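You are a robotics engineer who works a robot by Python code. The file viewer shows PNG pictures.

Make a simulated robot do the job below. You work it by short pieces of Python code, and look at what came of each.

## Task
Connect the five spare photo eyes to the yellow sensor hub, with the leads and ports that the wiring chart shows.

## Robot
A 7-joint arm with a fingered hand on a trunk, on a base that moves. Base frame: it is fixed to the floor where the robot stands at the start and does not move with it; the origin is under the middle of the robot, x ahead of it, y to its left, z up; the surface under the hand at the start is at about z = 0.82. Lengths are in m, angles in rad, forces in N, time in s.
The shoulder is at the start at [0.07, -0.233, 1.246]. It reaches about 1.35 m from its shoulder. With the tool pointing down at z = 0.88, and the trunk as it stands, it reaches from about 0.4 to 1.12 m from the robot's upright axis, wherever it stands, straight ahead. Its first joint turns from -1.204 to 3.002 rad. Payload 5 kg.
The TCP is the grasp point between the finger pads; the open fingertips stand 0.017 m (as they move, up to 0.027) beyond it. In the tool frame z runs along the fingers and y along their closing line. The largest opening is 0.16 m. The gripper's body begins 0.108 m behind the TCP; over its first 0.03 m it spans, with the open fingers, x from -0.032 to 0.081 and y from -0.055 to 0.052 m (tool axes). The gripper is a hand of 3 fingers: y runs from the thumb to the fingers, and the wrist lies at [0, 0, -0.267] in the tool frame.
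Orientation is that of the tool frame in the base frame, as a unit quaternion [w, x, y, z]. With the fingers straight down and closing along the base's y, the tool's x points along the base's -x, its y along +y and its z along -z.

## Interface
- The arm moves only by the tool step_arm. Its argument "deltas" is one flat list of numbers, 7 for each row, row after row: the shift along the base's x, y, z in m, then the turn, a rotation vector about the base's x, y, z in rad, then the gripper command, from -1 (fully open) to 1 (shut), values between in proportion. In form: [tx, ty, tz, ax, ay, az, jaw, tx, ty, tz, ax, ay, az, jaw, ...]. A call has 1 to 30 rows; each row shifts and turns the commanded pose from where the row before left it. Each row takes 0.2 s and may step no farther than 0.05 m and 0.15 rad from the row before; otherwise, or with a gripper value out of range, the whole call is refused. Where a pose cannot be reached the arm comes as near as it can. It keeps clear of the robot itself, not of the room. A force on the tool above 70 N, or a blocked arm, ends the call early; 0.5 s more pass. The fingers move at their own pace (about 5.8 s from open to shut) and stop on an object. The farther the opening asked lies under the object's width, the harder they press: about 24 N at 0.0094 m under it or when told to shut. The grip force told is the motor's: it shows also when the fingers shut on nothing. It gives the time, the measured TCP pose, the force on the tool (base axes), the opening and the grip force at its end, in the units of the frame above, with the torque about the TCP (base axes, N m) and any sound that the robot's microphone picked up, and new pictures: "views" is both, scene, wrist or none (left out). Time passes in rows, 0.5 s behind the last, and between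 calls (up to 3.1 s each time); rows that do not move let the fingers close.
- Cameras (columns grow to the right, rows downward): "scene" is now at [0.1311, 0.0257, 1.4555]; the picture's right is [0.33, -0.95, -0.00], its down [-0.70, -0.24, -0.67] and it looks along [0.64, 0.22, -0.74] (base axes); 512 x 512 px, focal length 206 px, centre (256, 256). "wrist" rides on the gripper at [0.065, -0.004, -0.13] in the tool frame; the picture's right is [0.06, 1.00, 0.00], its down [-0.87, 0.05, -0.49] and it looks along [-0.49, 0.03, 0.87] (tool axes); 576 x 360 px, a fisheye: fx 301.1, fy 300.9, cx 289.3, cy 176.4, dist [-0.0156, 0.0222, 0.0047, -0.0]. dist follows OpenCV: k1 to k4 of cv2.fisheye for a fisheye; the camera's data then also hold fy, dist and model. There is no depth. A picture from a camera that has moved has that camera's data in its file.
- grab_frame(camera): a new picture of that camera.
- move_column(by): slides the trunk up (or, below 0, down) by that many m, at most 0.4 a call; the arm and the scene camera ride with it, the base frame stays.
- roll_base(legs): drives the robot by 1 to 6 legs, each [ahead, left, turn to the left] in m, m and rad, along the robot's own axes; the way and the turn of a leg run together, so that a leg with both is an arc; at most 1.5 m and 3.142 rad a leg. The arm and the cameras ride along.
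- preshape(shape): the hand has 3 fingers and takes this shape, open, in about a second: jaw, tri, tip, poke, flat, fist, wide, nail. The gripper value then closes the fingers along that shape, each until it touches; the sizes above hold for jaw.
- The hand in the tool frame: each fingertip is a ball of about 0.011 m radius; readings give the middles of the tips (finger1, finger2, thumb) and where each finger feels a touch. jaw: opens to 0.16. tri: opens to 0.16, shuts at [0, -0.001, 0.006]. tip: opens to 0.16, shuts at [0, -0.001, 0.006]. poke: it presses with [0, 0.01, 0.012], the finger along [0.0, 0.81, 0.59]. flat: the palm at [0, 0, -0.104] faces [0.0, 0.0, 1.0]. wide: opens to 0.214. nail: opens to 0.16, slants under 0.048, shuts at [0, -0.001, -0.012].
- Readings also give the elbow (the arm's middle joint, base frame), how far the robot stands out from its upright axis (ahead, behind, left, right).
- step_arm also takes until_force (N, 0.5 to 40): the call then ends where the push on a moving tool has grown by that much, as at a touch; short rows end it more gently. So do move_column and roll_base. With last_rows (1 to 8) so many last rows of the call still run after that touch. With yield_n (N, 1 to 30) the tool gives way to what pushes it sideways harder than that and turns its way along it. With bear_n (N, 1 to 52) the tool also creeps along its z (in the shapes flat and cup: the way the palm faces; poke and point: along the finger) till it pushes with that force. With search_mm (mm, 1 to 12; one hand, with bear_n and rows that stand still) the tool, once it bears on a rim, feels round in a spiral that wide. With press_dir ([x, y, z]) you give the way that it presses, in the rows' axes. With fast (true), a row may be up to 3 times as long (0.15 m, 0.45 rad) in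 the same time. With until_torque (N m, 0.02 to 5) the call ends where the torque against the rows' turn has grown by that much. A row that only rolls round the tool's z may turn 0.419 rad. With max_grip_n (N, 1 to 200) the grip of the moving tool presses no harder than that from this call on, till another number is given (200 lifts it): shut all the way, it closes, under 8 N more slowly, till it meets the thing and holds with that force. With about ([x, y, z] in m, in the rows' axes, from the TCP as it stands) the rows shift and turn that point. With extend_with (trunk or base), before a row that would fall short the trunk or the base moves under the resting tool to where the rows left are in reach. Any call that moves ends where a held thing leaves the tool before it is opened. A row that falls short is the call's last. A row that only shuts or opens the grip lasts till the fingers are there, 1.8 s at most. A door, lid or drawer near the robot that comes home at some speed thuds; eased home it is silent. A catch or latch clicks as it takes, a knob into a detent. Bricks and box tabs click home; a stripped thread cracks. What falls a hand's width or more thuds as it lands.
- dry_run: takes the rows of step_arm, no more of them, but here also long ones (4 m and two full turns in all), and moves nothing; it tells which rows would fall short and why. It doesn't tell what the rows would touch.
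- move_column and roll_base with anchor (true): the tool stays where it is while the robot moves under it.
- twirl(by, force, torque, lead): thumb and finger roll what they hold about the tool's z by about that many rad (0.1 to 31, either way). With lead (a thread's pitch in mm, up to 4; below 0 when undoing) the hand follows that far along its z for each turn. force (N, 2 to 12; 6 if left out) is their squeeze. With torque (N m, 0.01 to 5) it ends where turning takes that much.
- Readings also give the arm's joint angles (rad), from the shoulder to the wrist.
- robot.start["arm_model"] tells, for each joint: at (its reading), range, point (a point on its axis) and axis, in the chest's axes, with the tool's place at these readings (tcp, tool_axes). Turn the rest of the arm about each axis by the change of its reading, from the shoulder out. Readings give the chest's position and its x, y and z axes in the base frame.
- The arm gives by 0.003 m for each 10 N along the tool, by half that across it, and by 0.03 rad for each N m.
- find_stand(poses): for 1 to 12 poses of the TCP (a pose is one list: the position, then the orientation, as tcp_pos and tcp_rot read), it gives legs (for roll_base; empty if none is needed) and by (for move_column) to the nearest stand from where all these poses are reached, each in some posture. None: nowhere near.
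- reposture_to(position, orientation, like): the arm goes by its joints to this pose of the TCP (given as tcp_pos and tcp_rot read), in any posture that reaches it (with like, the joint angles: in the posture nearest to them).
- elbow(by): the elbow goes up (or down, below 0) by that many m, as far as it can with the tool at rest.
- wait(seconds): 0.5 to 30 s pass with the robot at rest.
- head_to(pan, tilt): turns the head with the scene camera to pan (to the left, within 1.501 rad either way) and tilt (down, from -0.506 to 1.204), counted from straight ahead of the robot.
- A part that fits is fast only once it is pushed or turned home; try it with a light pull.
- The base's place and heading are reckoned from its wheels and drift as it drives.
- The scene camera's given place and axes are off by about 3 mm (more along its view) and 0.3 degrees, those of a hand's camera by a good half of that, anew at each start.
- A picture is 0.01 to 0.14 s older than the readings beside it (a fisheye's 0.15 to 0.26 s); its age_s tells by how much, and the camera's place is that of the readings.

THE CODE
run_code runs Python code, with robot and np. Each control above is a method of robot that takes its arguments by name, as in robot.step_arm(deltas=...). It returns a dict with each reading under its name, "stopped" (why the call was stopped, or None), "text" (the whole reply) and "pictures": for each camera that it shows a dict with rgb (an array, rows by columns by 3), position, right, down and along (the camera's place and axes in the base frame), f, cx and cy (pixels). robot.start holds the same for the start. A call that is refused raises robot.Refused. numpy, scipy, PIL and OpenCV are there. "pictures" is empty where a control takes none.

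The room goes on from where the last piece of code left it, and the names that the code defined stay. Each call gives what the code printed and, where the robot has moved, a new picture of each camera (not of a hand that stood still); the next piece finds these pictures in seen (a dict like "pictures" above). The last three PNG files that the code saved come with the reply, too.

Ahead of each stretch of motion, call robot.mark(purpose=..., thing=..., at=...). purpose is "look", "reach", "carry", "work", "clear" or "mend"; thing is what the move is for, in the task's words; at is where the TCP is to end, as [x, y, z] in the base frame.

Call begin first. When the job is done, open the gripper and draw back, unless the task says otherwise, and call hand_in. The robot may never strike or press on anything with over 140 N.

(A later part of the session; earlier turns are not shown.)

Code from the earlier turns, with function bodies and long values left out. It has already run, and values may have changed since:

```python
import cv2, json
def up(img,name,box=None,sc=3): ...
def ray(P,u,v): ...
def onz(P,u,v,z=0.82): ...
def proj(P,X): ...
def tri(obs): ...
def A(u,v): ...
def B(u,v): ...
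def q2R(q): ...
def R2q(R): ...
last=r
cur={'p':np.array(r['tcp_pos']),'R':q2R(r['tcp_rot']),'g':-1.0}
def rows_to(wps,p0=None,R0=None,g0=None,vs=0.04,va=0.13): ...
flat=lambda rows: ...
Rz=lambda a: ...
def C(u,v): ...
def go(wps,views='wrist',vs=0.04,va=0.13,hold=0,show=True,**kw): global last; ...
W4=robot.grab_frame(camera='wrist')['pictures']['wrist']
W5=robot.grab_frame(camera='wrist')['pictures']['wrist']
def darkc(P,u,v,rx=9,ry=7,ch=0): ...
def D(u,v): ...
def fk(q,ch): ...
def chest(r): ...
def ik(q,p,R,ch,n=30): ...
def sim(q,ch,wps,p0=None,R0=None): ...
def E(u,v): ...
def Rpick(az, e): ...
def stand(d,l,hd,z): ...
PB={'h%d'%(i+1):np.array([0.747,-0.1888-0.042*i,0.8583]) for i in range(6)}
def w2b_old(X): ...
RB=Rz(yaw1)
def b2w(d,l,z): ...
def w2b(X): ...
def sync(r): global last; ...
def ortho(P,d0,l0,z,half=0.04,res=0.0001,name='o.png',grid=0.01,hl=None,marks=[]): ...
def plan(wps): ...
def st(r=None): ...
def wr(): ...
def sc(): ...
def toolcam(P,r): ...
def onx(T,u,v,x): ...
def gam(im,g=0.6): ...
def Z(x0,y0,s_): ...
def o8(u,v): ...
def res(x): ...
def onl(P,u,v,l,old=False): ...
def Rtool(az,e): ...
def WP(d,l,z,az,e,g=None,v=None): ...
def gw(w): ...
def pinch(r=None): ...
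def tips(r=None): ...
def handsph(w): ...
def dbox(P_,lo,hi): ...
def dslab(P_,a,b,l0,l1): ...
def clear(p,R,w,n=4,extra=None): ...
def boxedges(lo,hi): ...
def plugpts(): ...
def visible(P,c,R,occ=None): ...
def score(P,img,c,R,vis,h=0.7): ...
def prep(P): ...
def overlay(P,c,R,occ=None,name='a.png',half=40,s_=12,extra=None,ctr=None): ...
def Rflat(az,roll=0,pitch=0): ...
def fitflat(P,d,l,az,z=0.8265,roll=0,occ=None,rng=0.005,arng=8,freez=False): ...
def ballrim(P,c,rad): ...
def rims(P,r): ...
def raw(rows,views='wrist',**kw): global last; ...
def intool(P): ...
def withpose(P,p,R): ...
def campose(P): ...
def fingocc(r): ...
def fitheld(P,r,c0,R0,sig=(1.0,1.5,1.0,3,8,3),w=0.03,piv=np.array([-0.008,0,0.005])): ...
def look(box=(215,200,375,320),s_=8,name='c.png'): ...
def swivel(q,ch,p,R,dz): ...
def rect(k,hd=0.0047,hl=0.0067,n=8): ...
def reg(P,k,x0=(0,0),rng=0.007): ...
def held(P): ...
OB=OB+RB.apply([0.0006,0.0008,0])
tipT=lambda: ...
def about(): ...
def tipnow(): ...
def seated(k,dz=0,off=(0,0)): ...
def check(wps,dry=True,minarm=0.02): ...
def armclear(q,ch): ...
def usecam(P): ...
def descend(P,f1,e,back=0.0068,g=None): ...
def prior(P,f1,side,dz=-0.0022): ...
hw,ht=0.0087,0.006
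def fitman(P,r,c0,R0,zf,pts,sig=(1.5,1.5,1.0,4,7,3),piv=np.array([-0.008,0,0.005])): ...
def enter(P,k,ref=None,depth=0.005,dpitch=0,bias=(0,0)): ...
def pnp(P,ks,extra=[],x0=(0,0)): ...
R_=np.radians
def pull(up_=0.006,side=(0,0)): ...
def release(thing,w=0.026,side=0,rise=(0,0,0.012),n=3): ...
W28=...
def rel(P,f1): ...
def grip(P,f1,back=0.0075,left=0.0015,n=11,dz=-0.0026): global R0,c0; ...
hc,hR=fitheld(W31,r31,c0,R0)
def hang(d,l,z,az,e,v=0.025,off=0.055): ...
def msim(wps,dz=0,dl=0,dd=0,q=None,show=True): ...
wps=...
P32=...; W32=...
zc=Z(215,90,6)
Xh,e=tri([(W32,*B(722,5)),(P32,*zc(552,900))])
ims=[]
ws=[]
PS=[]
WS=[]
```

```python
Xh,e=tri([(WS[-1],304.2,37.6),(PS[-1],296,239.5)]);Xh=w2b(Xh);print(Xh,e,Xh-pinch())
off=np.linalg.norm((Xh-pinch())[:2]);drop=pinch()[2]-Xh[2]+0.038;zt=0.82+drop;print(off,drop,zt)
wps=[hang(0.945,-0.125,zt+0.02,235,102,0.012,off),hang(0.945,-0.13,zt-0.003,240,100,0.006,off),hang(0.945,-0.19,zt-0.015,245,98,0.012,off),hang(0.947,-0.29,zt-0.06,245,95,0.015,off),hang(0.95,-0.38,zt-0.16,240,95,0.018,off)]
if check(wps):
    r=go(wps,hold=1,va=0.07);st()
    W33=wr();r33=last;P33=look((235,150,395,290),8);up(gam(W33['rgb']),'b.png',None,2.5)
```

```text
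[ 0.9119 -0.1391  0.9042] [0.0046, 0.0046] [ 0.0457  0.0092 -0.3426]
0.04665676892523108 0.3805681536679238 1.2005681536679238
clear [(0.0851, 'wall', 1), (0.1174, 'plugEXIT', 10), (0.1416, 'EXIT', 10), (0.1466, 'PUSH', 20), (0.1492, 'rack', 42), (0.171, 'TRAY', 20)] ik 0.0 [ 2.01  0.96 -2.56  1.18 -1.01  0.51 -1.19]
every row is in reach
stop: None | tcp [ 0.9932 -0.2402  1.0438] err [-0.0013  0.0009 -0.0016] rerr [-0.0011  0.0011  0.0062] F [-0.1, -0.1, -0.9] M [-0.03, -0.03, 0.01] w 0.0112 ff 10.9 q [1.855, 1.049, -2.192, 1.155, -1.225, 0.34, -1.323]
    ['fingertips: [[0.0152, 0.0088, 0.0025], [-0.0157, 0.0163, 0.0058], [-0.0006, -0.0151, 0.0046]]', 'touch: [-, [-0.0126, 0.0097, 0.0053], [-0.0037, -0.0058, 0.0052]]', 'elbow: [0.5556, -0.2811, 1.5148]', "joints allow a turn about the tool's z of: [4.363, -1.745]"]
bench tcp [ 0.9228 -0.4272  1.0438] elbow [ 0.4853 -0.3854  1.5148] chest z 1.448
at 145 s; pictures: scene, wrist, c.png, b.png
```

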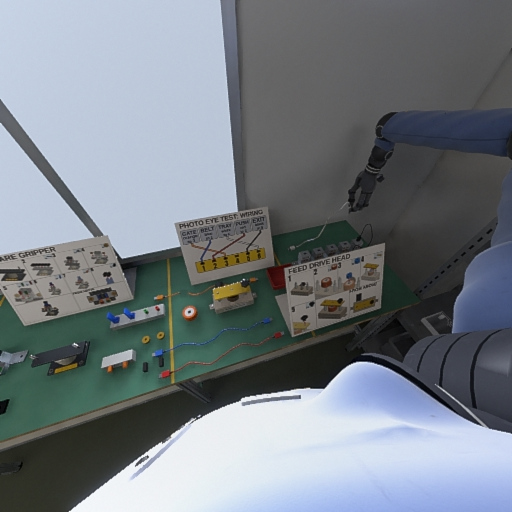

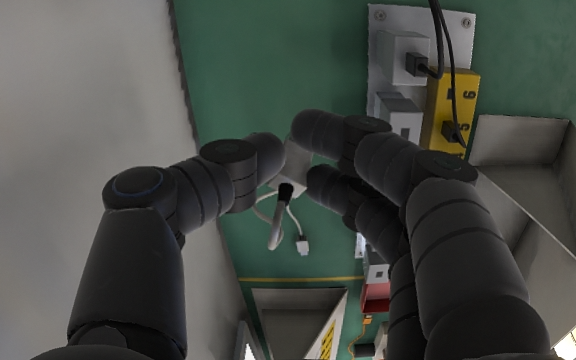

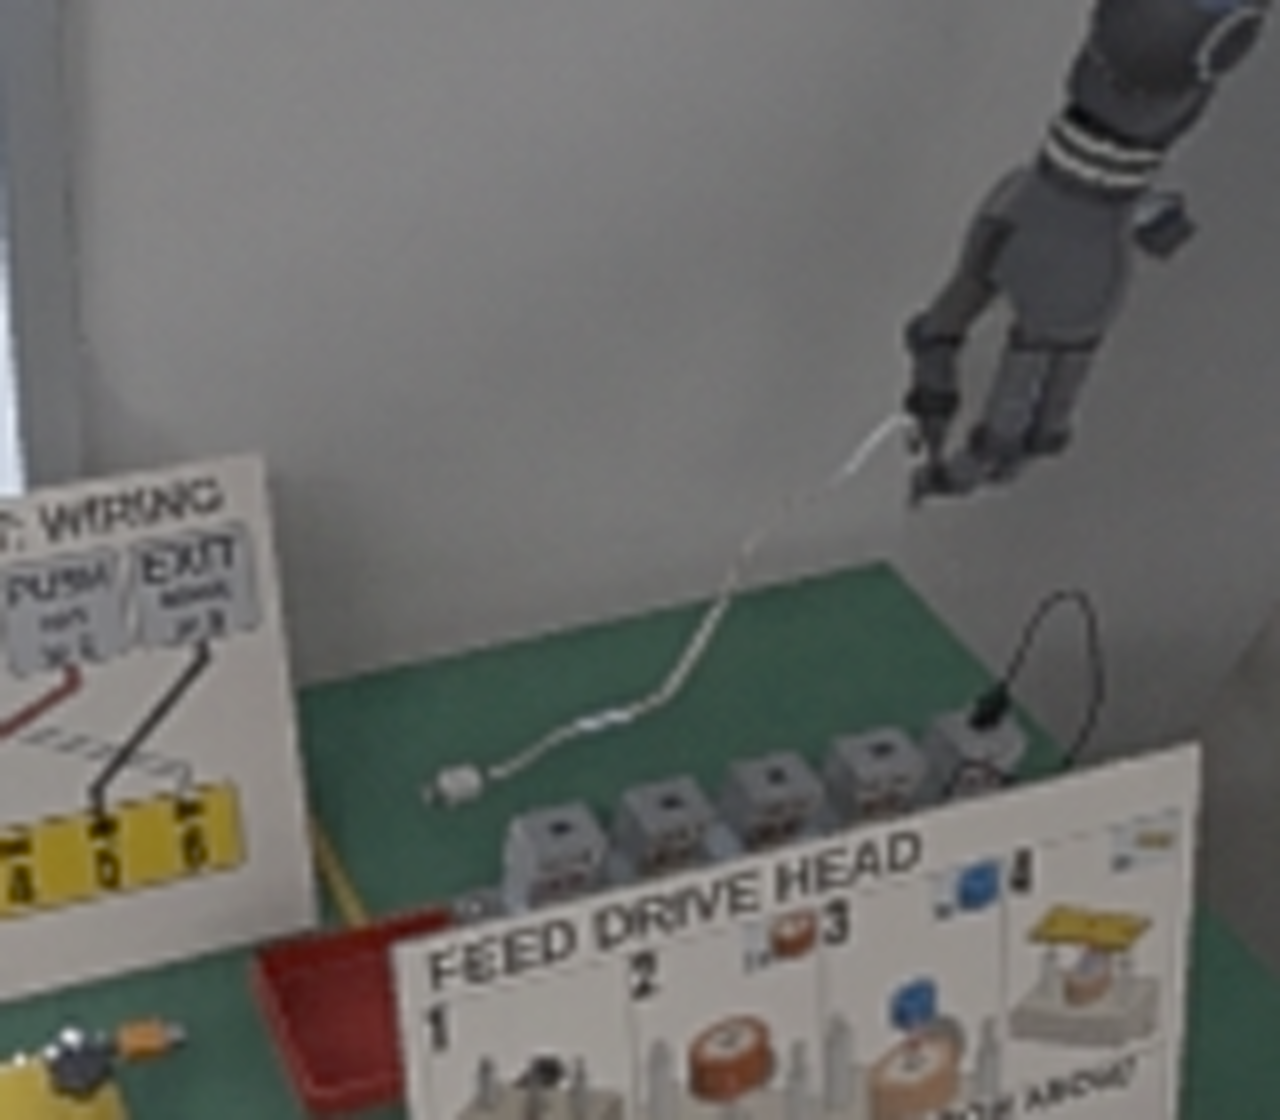

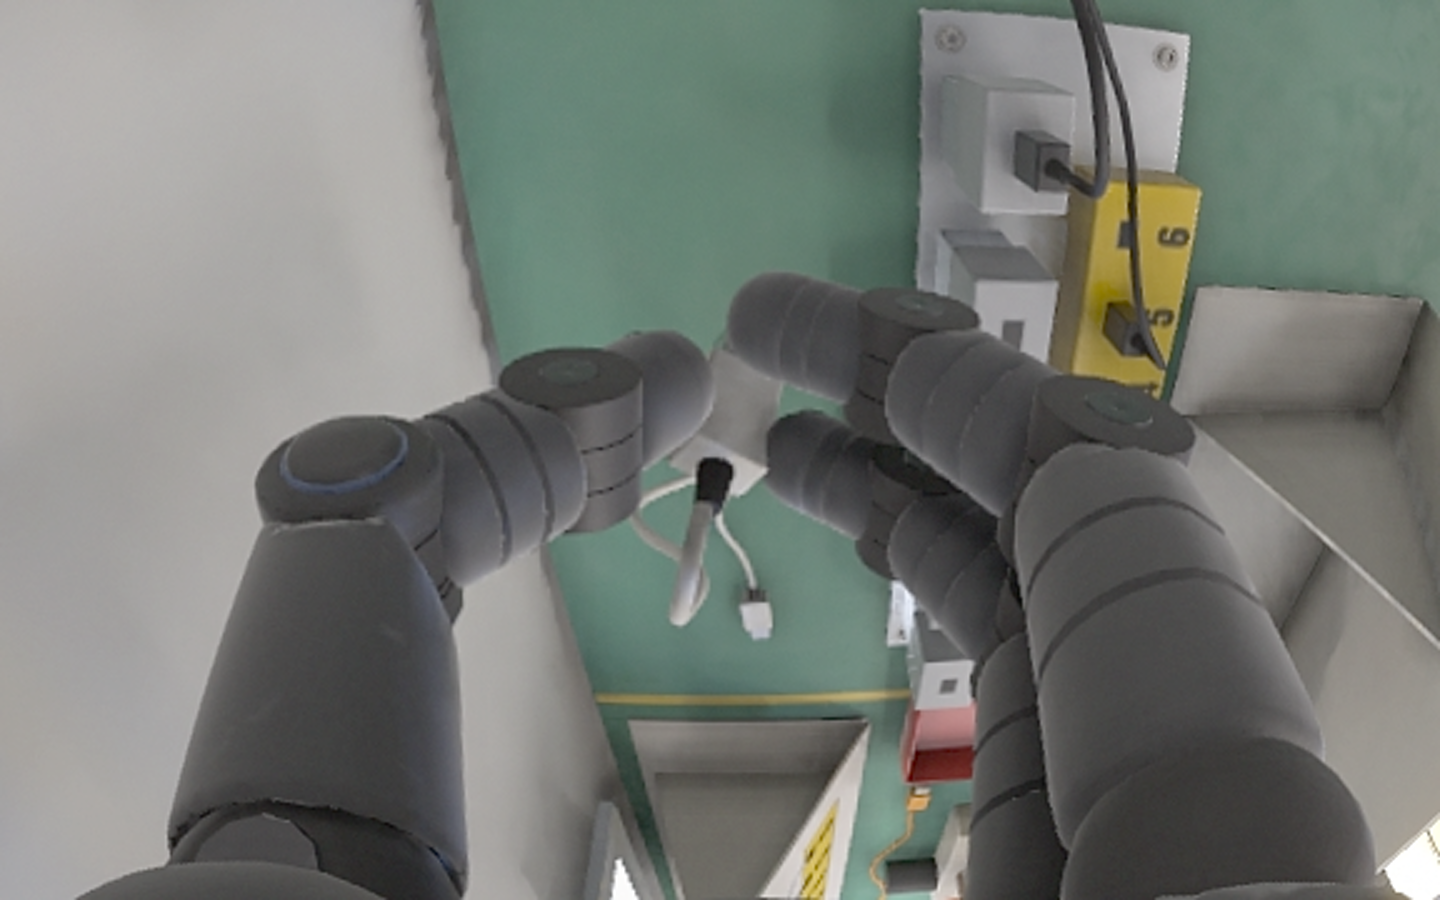

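```python
def curve3(Pa,pa,Pb,pb):
    pb=np.array(pb,float);t=np.linspace(0,len(pb)-1,300);pbi=np.c_[np.interp(t,range(len(pb)),pb[:,0]),np.interp(t,range(len(pb)),pb[:,1])]
    for u,v in pa:
        c=[tri([(Pa,*B(u,v)),(Pb,*B(*q_))]) for q_ in pbi];e=np.array([x[1][0] for x in c])
        idx=[i for i in range(1,299) if e[i]<=e[i-1] and e[i]<e[i+1] and e[i]<0.003]
        print((u,v),[np.round(w2b(c[i][0]),3) for i in idx])
curve3(W33,[(1165,368),(1140,310),(1133,240),(1130,160),(1115,70),(1092,5)],W28,[(1118,250),(1130,300),(1080,323),(1020,322),(960,285),(905,210),(850,130),(780,78),(680,65),(580,80),(500,135),(465,230),(452,350)])
print(w2b(onz(W33,*B(757,615),0.83)))
```

```text
(1165, 368) [array([ 0.745, -0.36 ,  0.91 ]), array([ 0.752, -0.366,  0.921])]
(1140, 310) [array([ 0.771, -0.393,  0.922])]
(1133, 240) [array([ 0.772, -0.416,  0.909])]
(1130, 160) [array([ 0.767, -0.444,  0.889])]
(1115, 70) [array([ 0.775, -0.48 ,  0.884])]
(1092, 5) [array([ 0.789, -0.505,  0.89 ])]
[ 0.9299 -0.1381  0.83  ]
at 145 s; pictures: none, as the robot has not moved
```

```python
wps=[WP(0.83,-0.405,1.02,205,100,None,0.02),WP(0.757,-0.402,0.975,183,105,None,0.018),WP(0.747,-0.402,0.92,183,105,None,0.012)]
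print(clear(*WP(0.741,-0.402,0.877,183,105)[:2],0.012))
if check(wps):
    r=go(wps,hold=1,va=0.1);st()
    W34=wr();r34=last;P34=look((235,170,395,290),8);up(gam(W34['rgb']),'b.png',None,2.5)
    zf=overlay(intool(W34),hc,hR,None,half=42,s_=10)
    Q=pnp(W34,['h6','PUSH','TRAY'],x0=(-0.001,0));held(Q)
```

```text
[(-0.0004, 'plugh5', 20), (0.0, 'hub', 10), (0.0185, 'board', 32), (0.0383, 'table', 10)]
clear [(0.0252, 'board', 30), (0.0284, 'plugh5', 20), (0.0397, 'EXIT', 0), (0.0413, 'PUSH', 20), (0.043, 'hub', 10), (0.0466, 'plugEXIT', 0)] ik 0.0 [ 1.75  1.5  -2.15  1.75 -0.92 -0.11 -0.23]
every row is in reach
stop: None | tcp [ 0.8073 -0.2519  0.9255] err [-0.0002  0.0002  0.0022] rerr [ 0.0001  0.0023 -0.0078] F [-0.7, -0.1, 1.3] M [0.01, 0.01, 0.01] w 0.0112 ff 11.4 q [1.672, 1.511, -2.056, 1.758, -0.934, -0.115, -0.227]
    ['fingertips: [[0.0152, 0.0088, 0.0025], [-0.0148, 0.0178, 0.0061], [-0.0006, -0.0151, 0.0046]]', 'touch: [-, [-0.0123, 0.0099, 0.0055], [-0.0042, -0.0059, 0.0053]]', 'elbow: [0.3482, -0.4117, 1.4385]', "joints allow a turn about the tool's z of: [3.142, -2.793]"]
bench tcp [ 0.738  -0.4039  0.9255] elbow [ 0.2571 -0.4748  1.4385] chest z 1.4481
  h6 [-0.0013 -0.001   4.2832]
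  PUSH [-0.0008  0.0029  3.6804]
  TRAY [-0.0014 -0.      5.6132]
cam shift [ 0.0007 -0.0004  0.0004] rot [ 0.0001 -0.0003 -0.0003] res [-0.  0.]
tip [ 0.7482 -0.4005  0.8874] axis [-0.1544 -0.0568 -0.9864] wide [ 0.0107 -0.9984  0.0559]
at 149 s; pictures: scene, wrist, c.png, b.png, a.png
```

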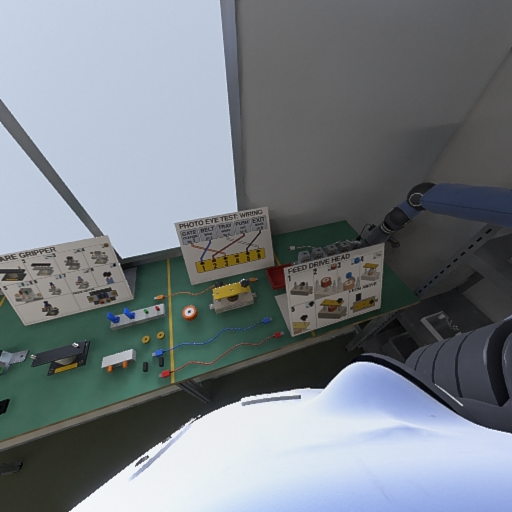

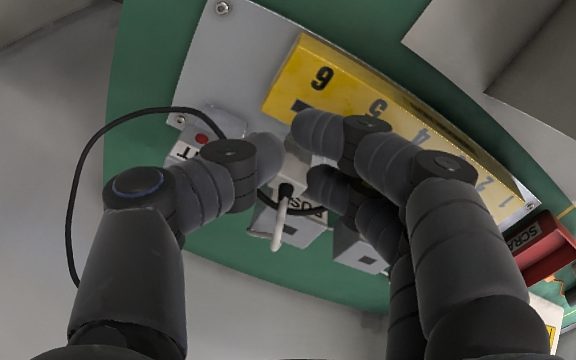

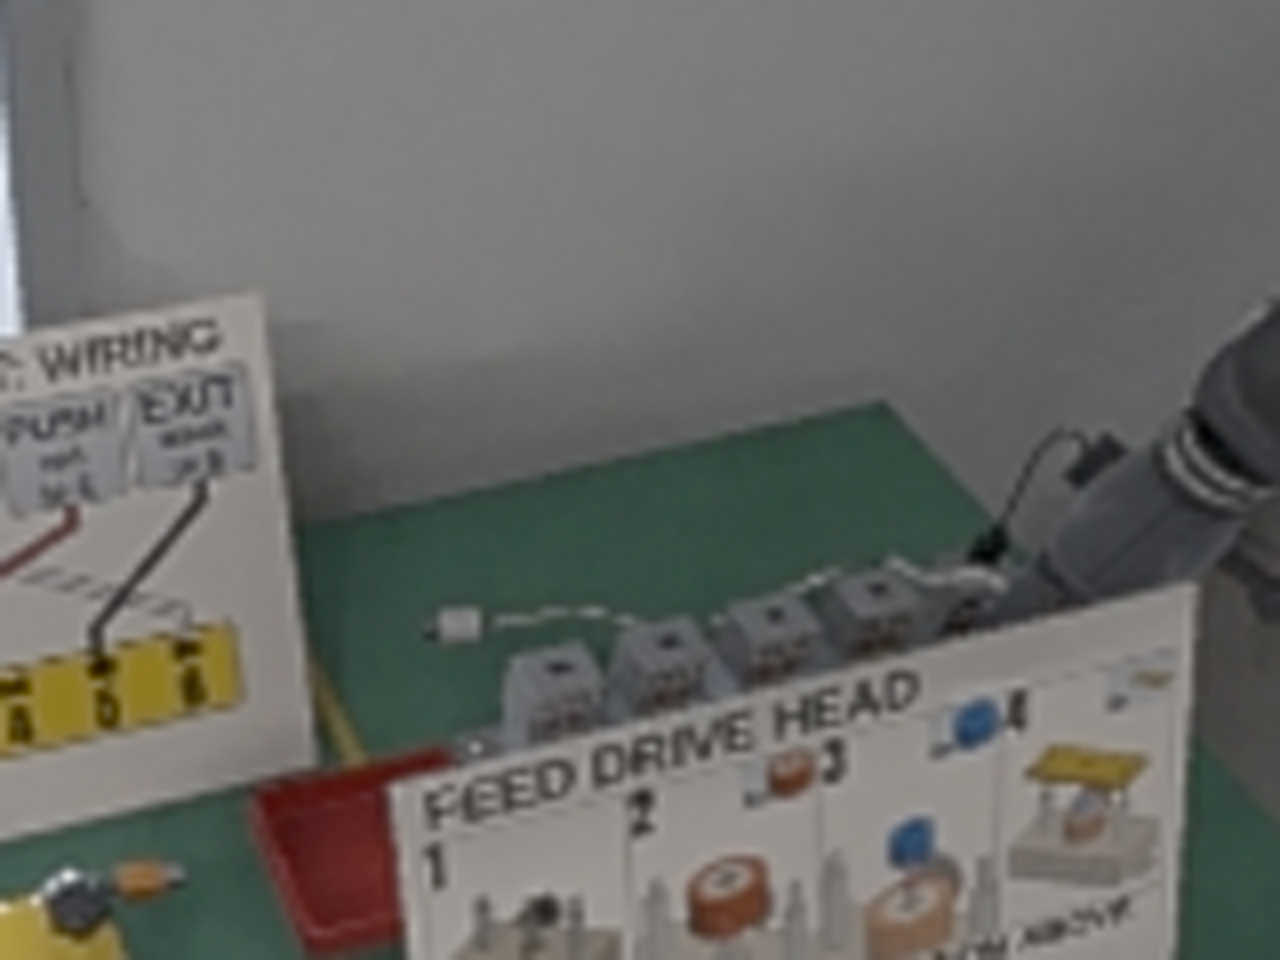

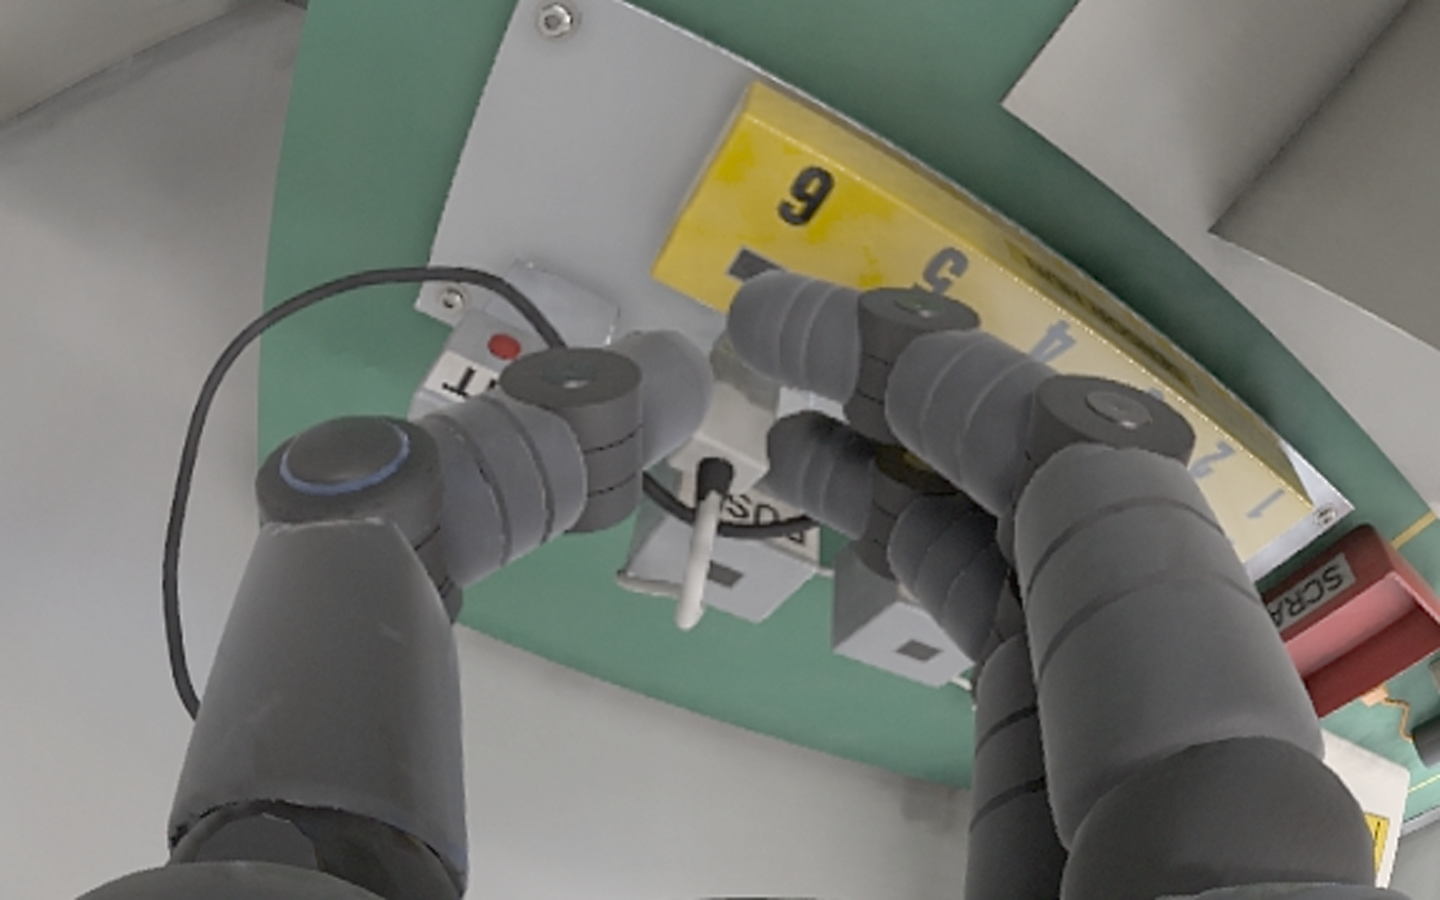

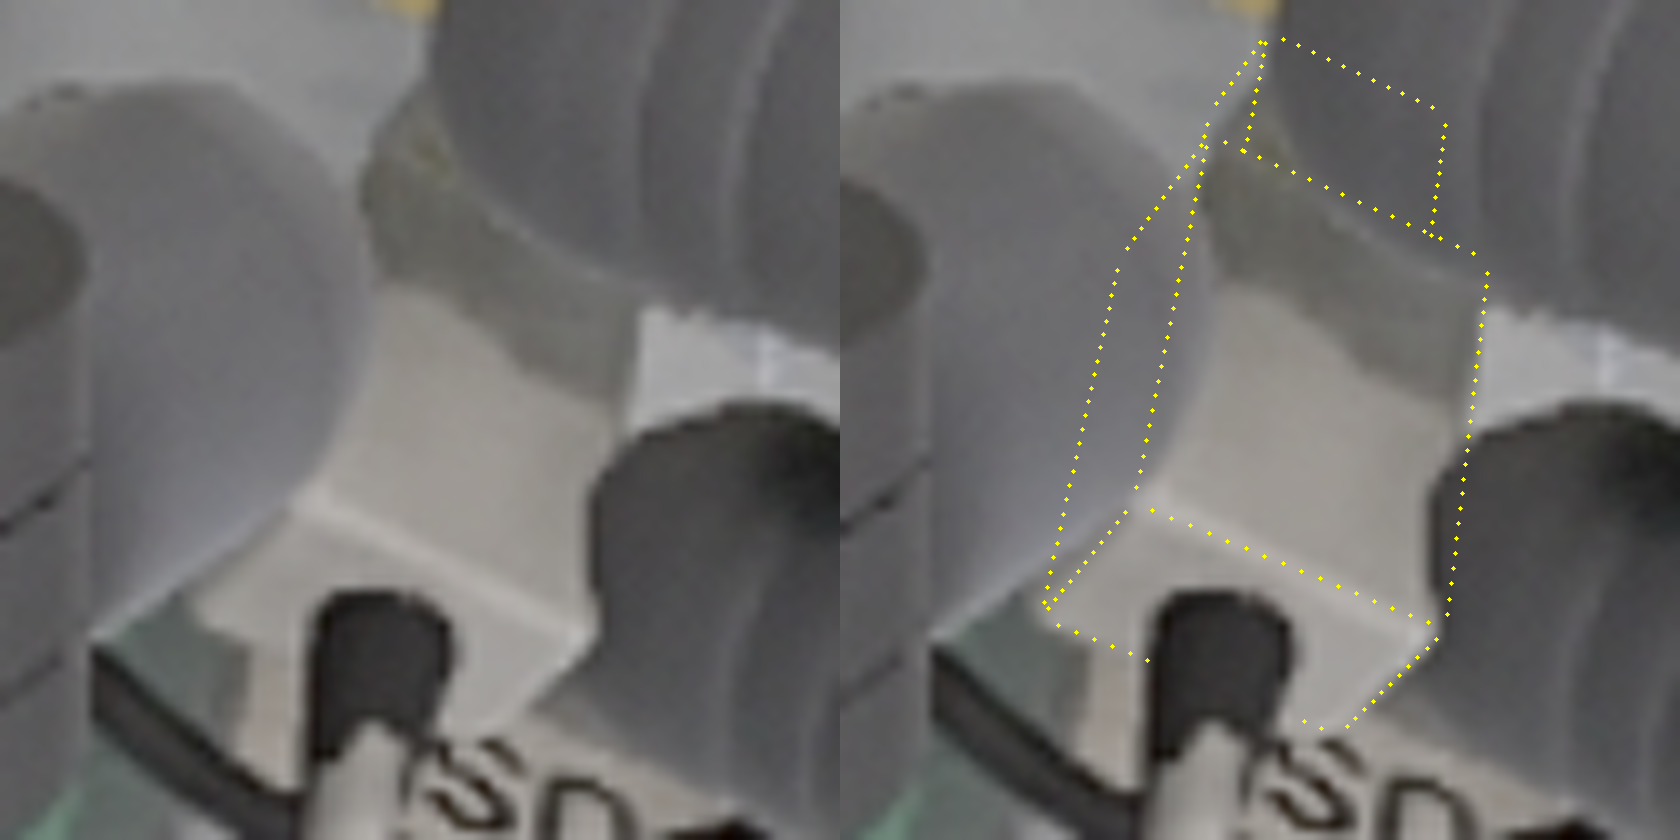

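```python
hw=0.009
FE=dict(rbl=[(-0.013,hw,-ht)],rbr=[(-0.013,-hw,-ht)],ftl=[(0.013,hw,ht)],ftr=[(0.013,-hw,ht)],rtr=[(-0.013,-hw,ht)],rtl=[(-0.013,hw,ht)],ttl=[(0.025,0.006,0.004)],tipe=[(0.025,0.006,0.004),(0.025,0.006,-0.004)],
 right=[(-0.013,-hw,ht),(0.013,-hw,ht)],rear=[(-0.013,-hw,ht),(-0.013,hw,ht)],front=[(0.013,-hw,ht),(0.013,hw,ht)],tipl=[(0.013,0.006,0.004),(0.025,0.006,0.004)],axis=[(-0.013,0,0),(-0.023,0,0)],rel=[(-0.023,0,0)])
hc,hR=fitman(W34,r34,hc,hR,zf,[('rbl',183,607),('rbr',475,742),('ftl',370,152),('rtl',303,495),('rtr',600,637),('right',641,315),('right',626,420),('tipe',380,118),('tipe',420,72),('axis',368,760)],sig=(1,1,1,3,4,3))
SCR={}
for n,(a,b) in dict(FL=((700,114),(1067,165)),FR=((190,134),(382,123))).items(): SCR[n]=w2b_old(tri([(W4,*B(*a)),(W5,*B(*b))])[0]);print(n,SCR[n])
for n in SCR: SCR[n][2]-=0.0015
Q=pnp(W34,['TRAY'],extra=[(SCR['FR'],B(556,20)),(SCR['FL'],B(1325,514)),(PB['h6']+[-0.0047,-0.0067,0],B(743,247.5)),(PB['h6']+[0.0047,-0.0067,0],B(726,273))],x0=(-0.001,0));held(Q)
X6,_=rect('h6',n=14);p,R=campose(Q)
zf=overlay(Q,p+R.apply(hc),R*hR,None,half=60,s_=7,extra=RB.apply(X6)+OB,ctr=p+R.apply(tipT()))
```

```text
[-0.1  0.  -0.2  3.4  3.4 -2. ] tip [-0.0031  0.0039  0.0384] res [ 1.   0.2  0.6  0.5  0.6  0.8  0.3 -0.8 -0.9 -0.7  0.   0.2  0.2 -0.2  0.  -0.4 -0.2]
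FL [ 0.7191 -0.1059  0.8234]
FR [ 0.7176 -0.4823  0.8247]
  TRAY [-0.0014 -0.      5.6132]
cam shift [0.0005 0.0025 0.0001] rot [-0.0058 -0.0015 -0.0079] res [-0.   0.4  0.4 -1.2 -0.9 -0.7 -0.2  0.5  0.1  0.6]
tip [ 0.7505 -0.3985  0.887 ] axis [-0.0954 -0.0292 -0.995 ] wide [-0.0601 -0.9976  0.035 ]
at 149 s; pictures: a.png
```

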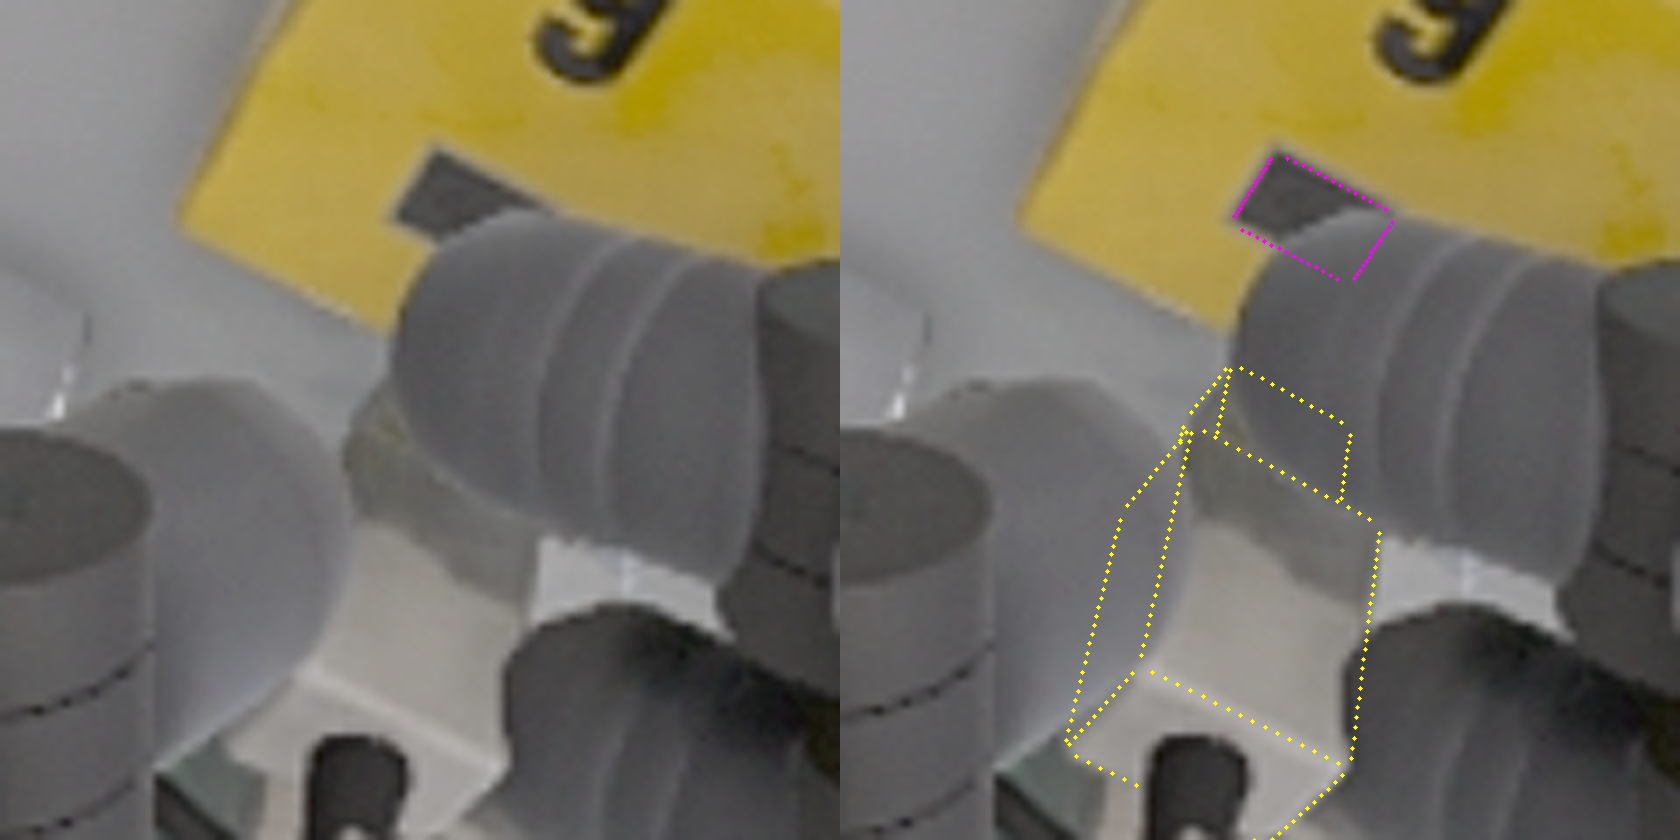

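```python
def enter(Q,k,depth=0.0055,tilt=7.5,bias=(0,0)):
    tp,Rp=held(Q)
    w=Rp.apply([0,1,0]);ax=Rp.apply([1,0,0])
    rv=np.array([-ax[1]*0.7,np.clip(R_(tilt)+np.arcsin(ax[0]),0 if k[0]=='h' else -0.1,0.2),-w[0]*0.8])
    dl=PB[k]+[bias[0],bias[1],0.005]-tp;print('shift',dl,'turn',np.degrees(rv))
    n=int(np.ceil(np.linalg.norm(dl)/0.005));g=cur['g']
    rows=[list(dl/n)+list(rv/n)+[g]]*n+[[0,0,0,0,0,0,g]]+[[0,0,-0.001,0,0,0,g]]*int(round((0.005+depth)*1000))
    r=raw(rows,about=about(),until_force=3);print('tip - port',tipnow()-PB[k]);return r
def track(P0_,Q0,P1_,Xs,half=7,rng=12):
    # follow landmarks of known place from a registered picture into a new one
    out=[];sh=Q0['position']-P0_['position'];G=dict(P1_);G['position']=P1_['position']+sh
    for X_ in Xs:
        a=proj(Q0,b2w(*X_))[0];b=proj(G,b2w(*X_))[0]
        T_=cv2.getRectSubPix(gam(P0_['rgb']),(2*half+1,2*half+1),tuple(a));I=cv2.getRectSubPix(gam(P1_['rgb']),(2*(half+rng)+1,)*2,tuple(b))
        m=cv2.resize(cv2.matchTemplate(I,T_,cv2.TM_CCOEFF_NORMED),None,fx=5,fy=5,interpolation=cv2.INTER_CUBIC);j,i=np.unravel_index(m.argmax(),m.shape)
        if m.max()>0.8:out.append((np.array(X_),b+[(i+.5)/5-.5-rng,(j+.5)/5-.5-rng]))
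    return out
def showport(Q,k,half=42,s_=10):
    X_,_=rect(k,n=14);p,R=campose(Q);held(Q)
    return overlay(Q,p+R.apply(hc),R*hR,None,half=half,s_=s_,extra=RB.apply(X_)+OB)
Q34=Q
robot.mark(purpose="work", thing="white lead's plug into hub port 6", at=list(b2w(0.732,-0.404,0.882)))
r=enter(Q34,'h6',bias=(-0.0002,-0.0005))
W35=wr()
LM=[w2b(onz(Q34,*B(805,196),0.8568)),w2b(onz(Q34,*B(651,274),0.8568)),SCR['FR'],SCR['FL']]
Q=pnp(W35,['TRAY','PUSH'],extra=track(W34,Q34,W35,LM),x0=(-0.001,0));zf=showport(Q,'h6')
```

```text
tip [ 0.7505 -0.3985  0.887 ] axis [-0.0954 -0.0292 -0.995 ] wide [-0.0601 -0.9976  0.035 ]
shift [-0.0037 -0.0008 -0.0252] turn [1.1715 2.0241 2.7531]
wrist_force: [-0.1, 1.8, 2.6] | moment: [0.05, -0.02, 0.01] | width: 0.0113 | finger_force: 10.5 | fingertips: [[0.0152, 0.0088, 0.0025], [-0.0153, 0.0175, 0.0058], [-0.0006, -0.0151, 0.0046]] | touch: [-, [-0.0121, 0.0099, 0.0048], [-0.0043, -0.0066, 0.0043]] | joint angles: [1.616, 1.473, -2.07, 1.696, -0.887, -0.059, -0.288]
pinch [ 0.745  -0.4024  0.8861] Fb [0.2389 1.7869 2.6   ]
tip - port [-0.0011  0.0005 -0.0042]
  TRAY [-0.0005  0.0012  5.004 ]
  PUSH [-0.0004  0.0005  5.9484]
cam shift [ 0.0022  0.001  -0.0013] rot [-0.0026 -0.0024 -0.0011] res [ 0.2  0.3 -0.  -0.1 -0.4 -0.2]
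tip [ 0.748  -0.3987  0.8514] axis [-0.1262 -0.0117 -0.9919] wide [-0.0022 -0.9999  0.012 ]
at 153 s; pictures: scene, wrist, a.png
```

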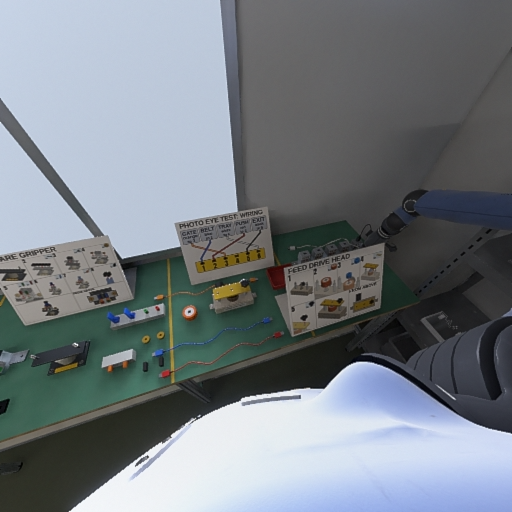

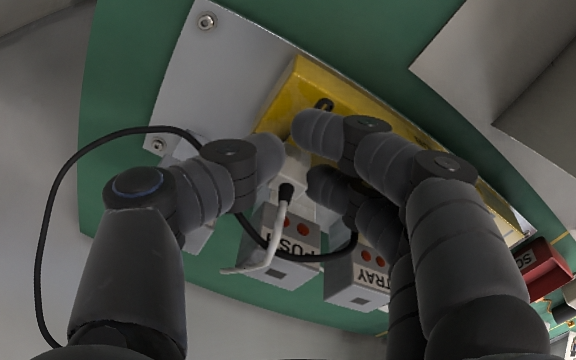

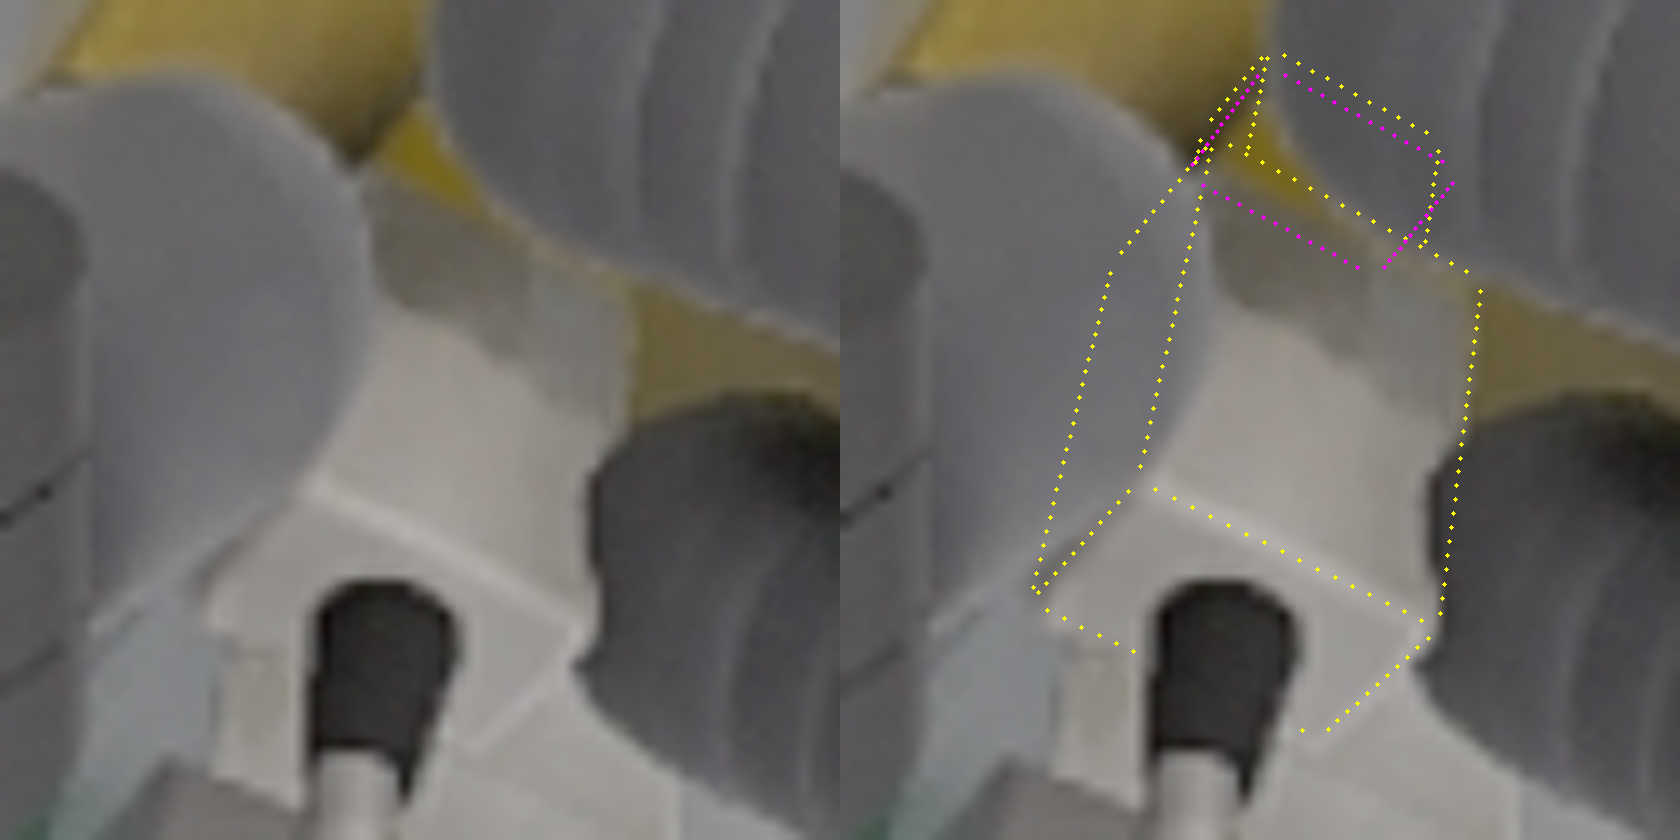

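```python
def home(dd=-0.0025,dl=0,dz=0.013,F=12):
    g=cur['g'];n=int(round(dz*1000))
    return raw([[dd/4,dl/4,-0.001,0,0,0,g]]*4+[[0,0,-0.001,0,0,0,g]]*(n-4)+[[0,0,0,0,0,0,g]]*2,until_force=F)
r=home(-0.003,0.0005)
W36=wr();Q=pnp(W36,['TRAY','PUSH'],extra=track(W35,Q,W36,LM),x0=(-0.001,0));zf=overlay(Q,*seated('h6'),None,half=42,s_=10)
```

```text
wrist_force: [-0.8, -1.6, 12.5] | mean force: [-0.47, -1.34, 12.65] | moment: [0.08, -0.14, -0.03] | width: 0.012 | finger_force: 11.2 | fingertips: [[0.0152, 0.0088, 0.0025], [-0.0149, 0.0171, 0.0052], [-0.0007, -0.0137, 0.0039]] | touch: [-, [-0.0124, 0.0096, 0.0048], [-0.0047, -0.0058, 0.0034]] | joint angles: [1.595, 1.471, -2.073, 1.693, -0.859, -0.061, -0.29]
pinch [ 0.7424 -0.4029  0.8759] Fb [-1.0856 -1.4218 12.5   ]
  TRAY [-0.0001 -0.0002  4.7585]
  PUSH [ 0.     -0.0007  5.6143]
cam shift [0.0051 0.003  0.0026] rot [-0.0129  0.0077  0.0028] res [ 1.  -1.3  0.6 -3.  -5.   7.4  3.2 -3.8  0.7 -0.8]
at 156 s; pictures: scene, wrist, a.png
```

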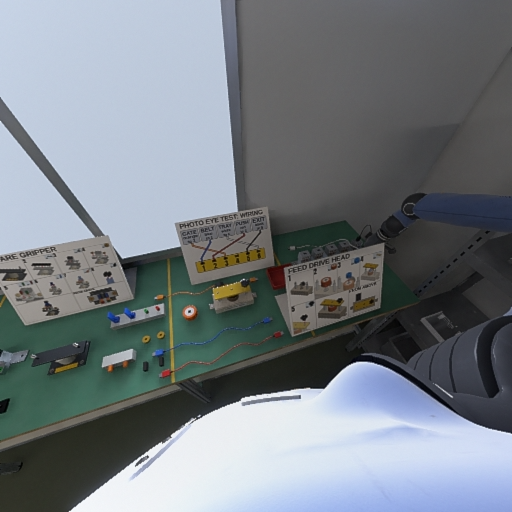

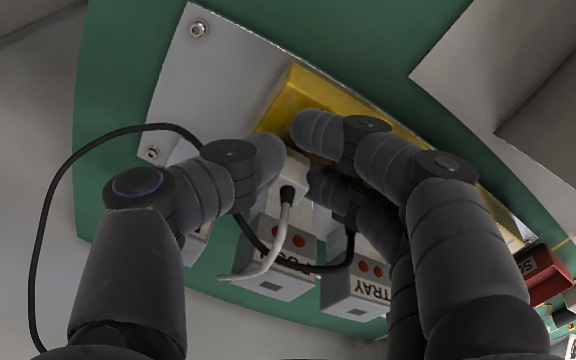

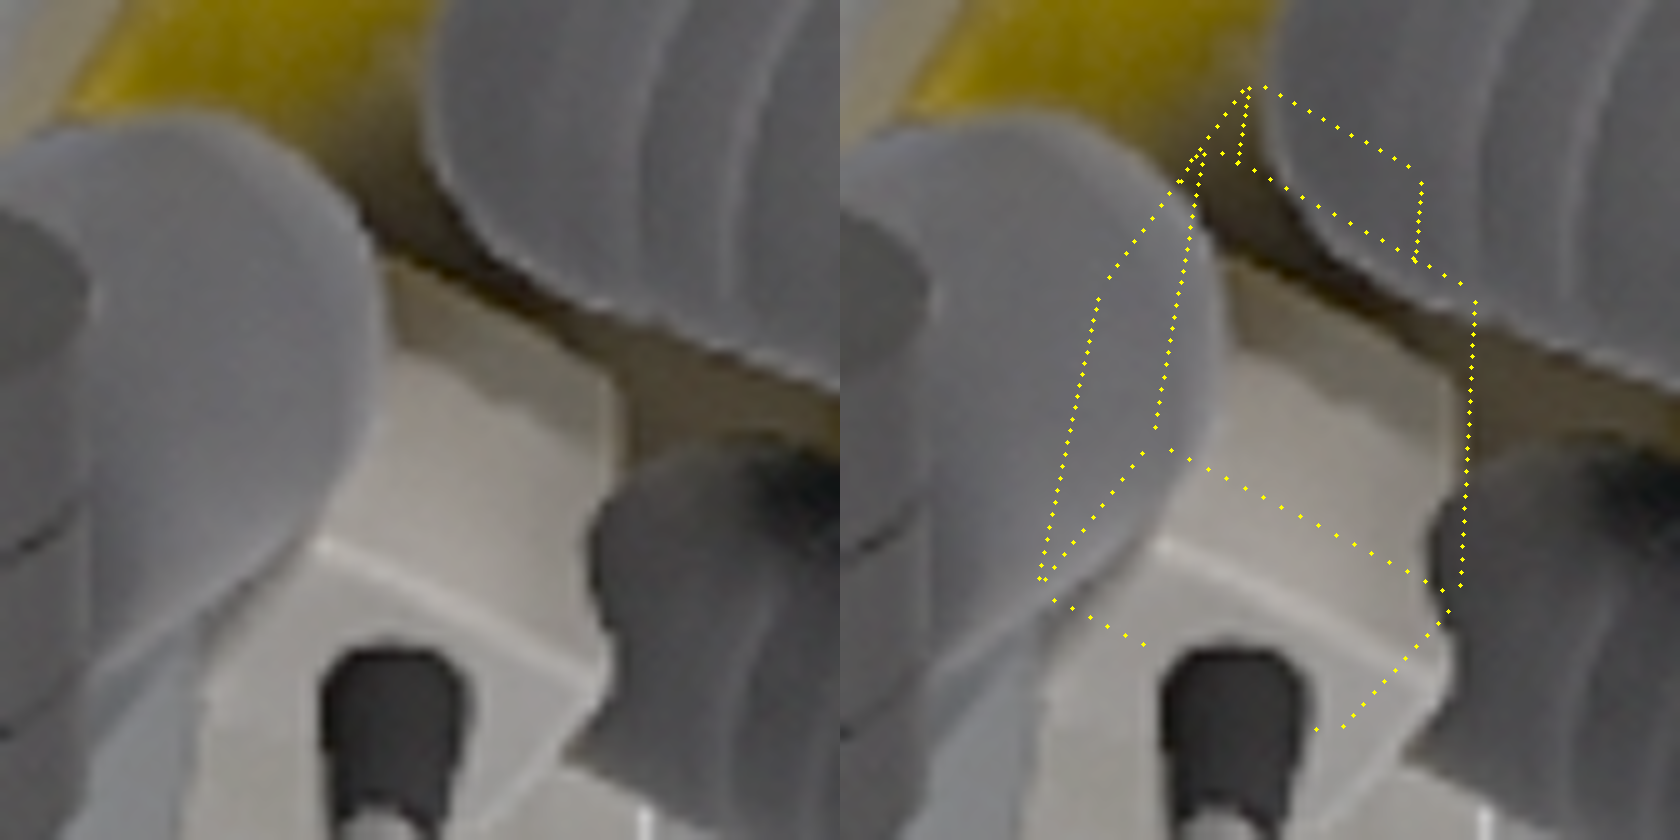

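```python
r36=last
Q36=pnp(W36,['TRAY','PUSH'],extra=[(SCR['FR'],(198.3,29.3))],x0=(-0.001,0))
c2,R2=fitman(W36,r36,hc,hR,zf,[('ftl',385,252),('ftr',622,385),('rtl',322,540),('rtr',610,688),('rbl',203,668),('rbr',478,832),('axis',380,830)],sig=(3,1,1,4,10,4))
p,R=campose(Q36);Rp=RB.inv()*R*R2;print('body front centre',w2b(p+R.apply(c2+R2.apply([0.013,0,0]))),'axis',Rp.apply([1,0,0]),Rp.apply([0,1,0]))
print(R2.inv().apply(np.array(r36['touch'][1:])-c2),tips())
zf=overlay(Q36,*seated('h6'),None,half=42,s_=10)
```

```text
TRAY [-0.0001 -0.0002  4.7585]
  PUSH [ 0.     -0.0007  5.6143]
cam shift [-0.0015  0.0003  0.0007] rot [ 0.0001  0.0008 -0.0033] res [-0.7 -0.1  0.5  0.3  0.1 -0.3]
[-1.6 -0.9  0.   1.9  8.7 -2.4] tip [-0.009   0.0031  0.0377] res [ 2.   0.4 -1.8 -1.8  1.3  1.1 -0.8 -1.3  0.5  1.1 -1.2  0.7  0.6 -0.5  0.3]
body front centre [ 0.7468 -0.3975  0.8577] axis [ 0.0308  0.0317 -0.999 ] [-0.0411 -0.9986 -0.033 ]
[[-0.0073 -0.0066  0.0069]
 [-0.0085  0.0106  0.0061]] [[ 0.7173 -0.4044  0.873 ]
 [ 0.74   -0.3831  0.8766]
 [ 0.7415 -0.417   0.8766]]
at 156 s; pictures: a.png
```

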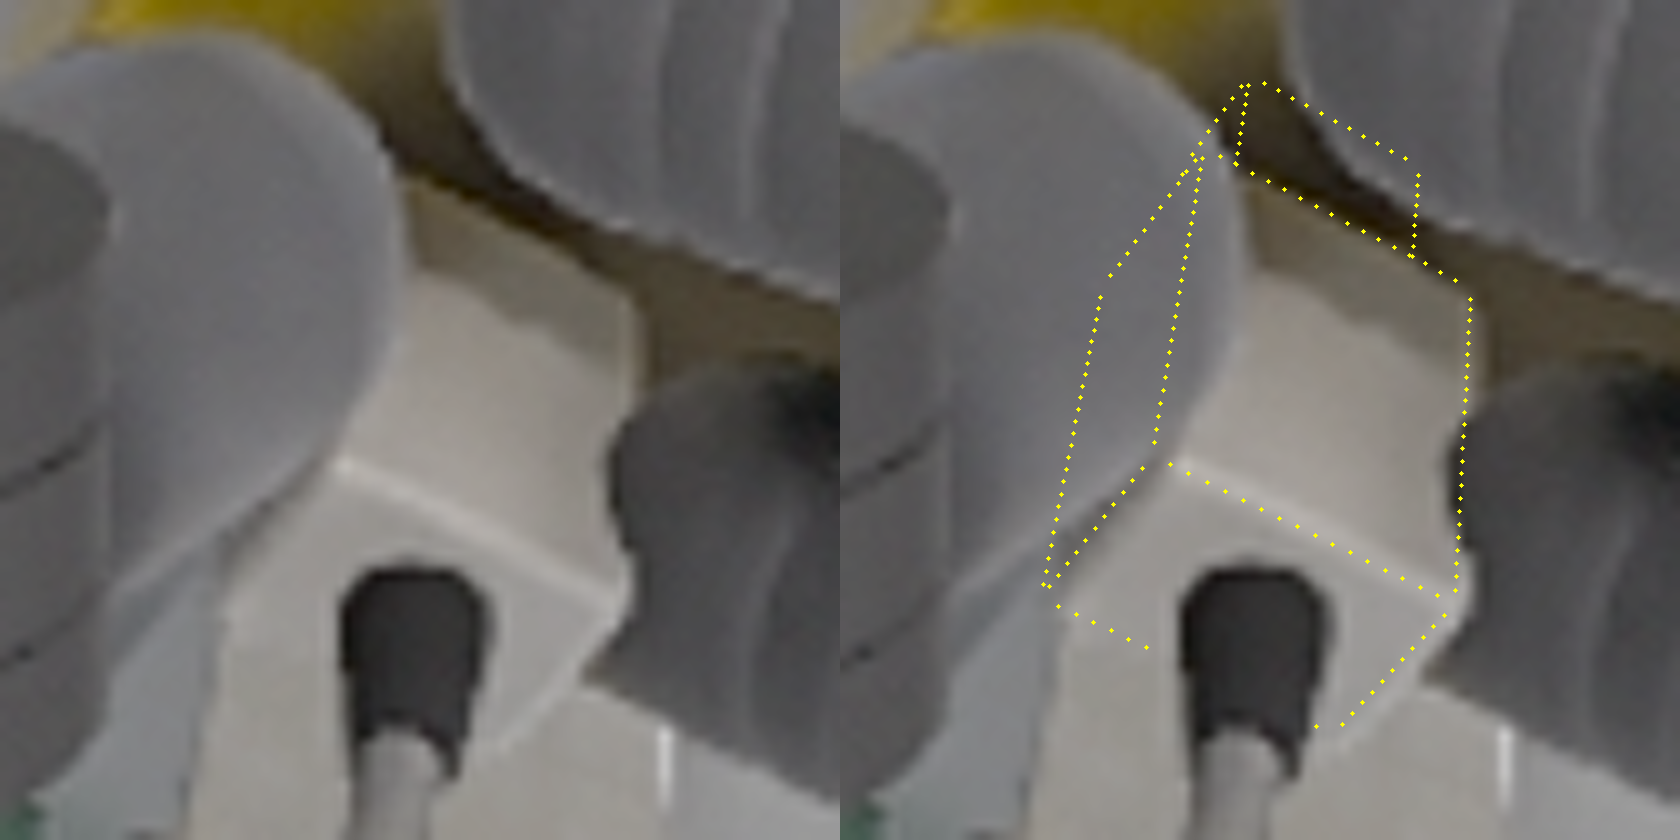

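```python
g=1
r=raw([[0.0001,-0.0002,-0.0007,0,0,0,g]]*4+[[0,0,0,0,0,0,g]]*2,until_force=8,max_grip_n=14)
W37=wr();r37=last;Q37=pnp(W37,['TRAY','PUSH'],extra=track(W36,Q36,W37,[SCR['FR']]),x0=(-0.001,0));zf=overlay(Q37,*seated('h6'),None,half=42,s_=10)
```

```text
wrist_force: [-0.9, 0.8, 9.7] | mean force: [-0.44, 0.04, 9.78] | moment: [0.1, -0.08, 0.02] | width: 0.0108 | finger_force: 14.0 | fingertips: [[0.0152, 0.0061, 0.0025], [-0.0149, 0.0175, 0.0056], [-0.0001, -0.0126, 0.0026]] | touch: [-, [-0.0122, 0.0116, 0.0049], [-0.0042, -0.0052, 0.004]] | joint angles: [1.59, 1.468, -2.073, 1.688, -0.853, -0.058, -0.291] | heard: snap
pinch [ 0.7421 -0.403   0.8739] Fb [-0.7342  0.9544  9.7   ]
  TRAY [0.0021 0.003  4.7643]
  PUSH [0.0022 0.001  5.5045]
cam shift [-0.0006  0.     -0.0008] rot [-0.0005  0.0009 -0.0033] res [-0.7 -0.1  0.5  0.3  0.1 -0.2]
at 158 s; pictures: scene, wrist, a.png
```

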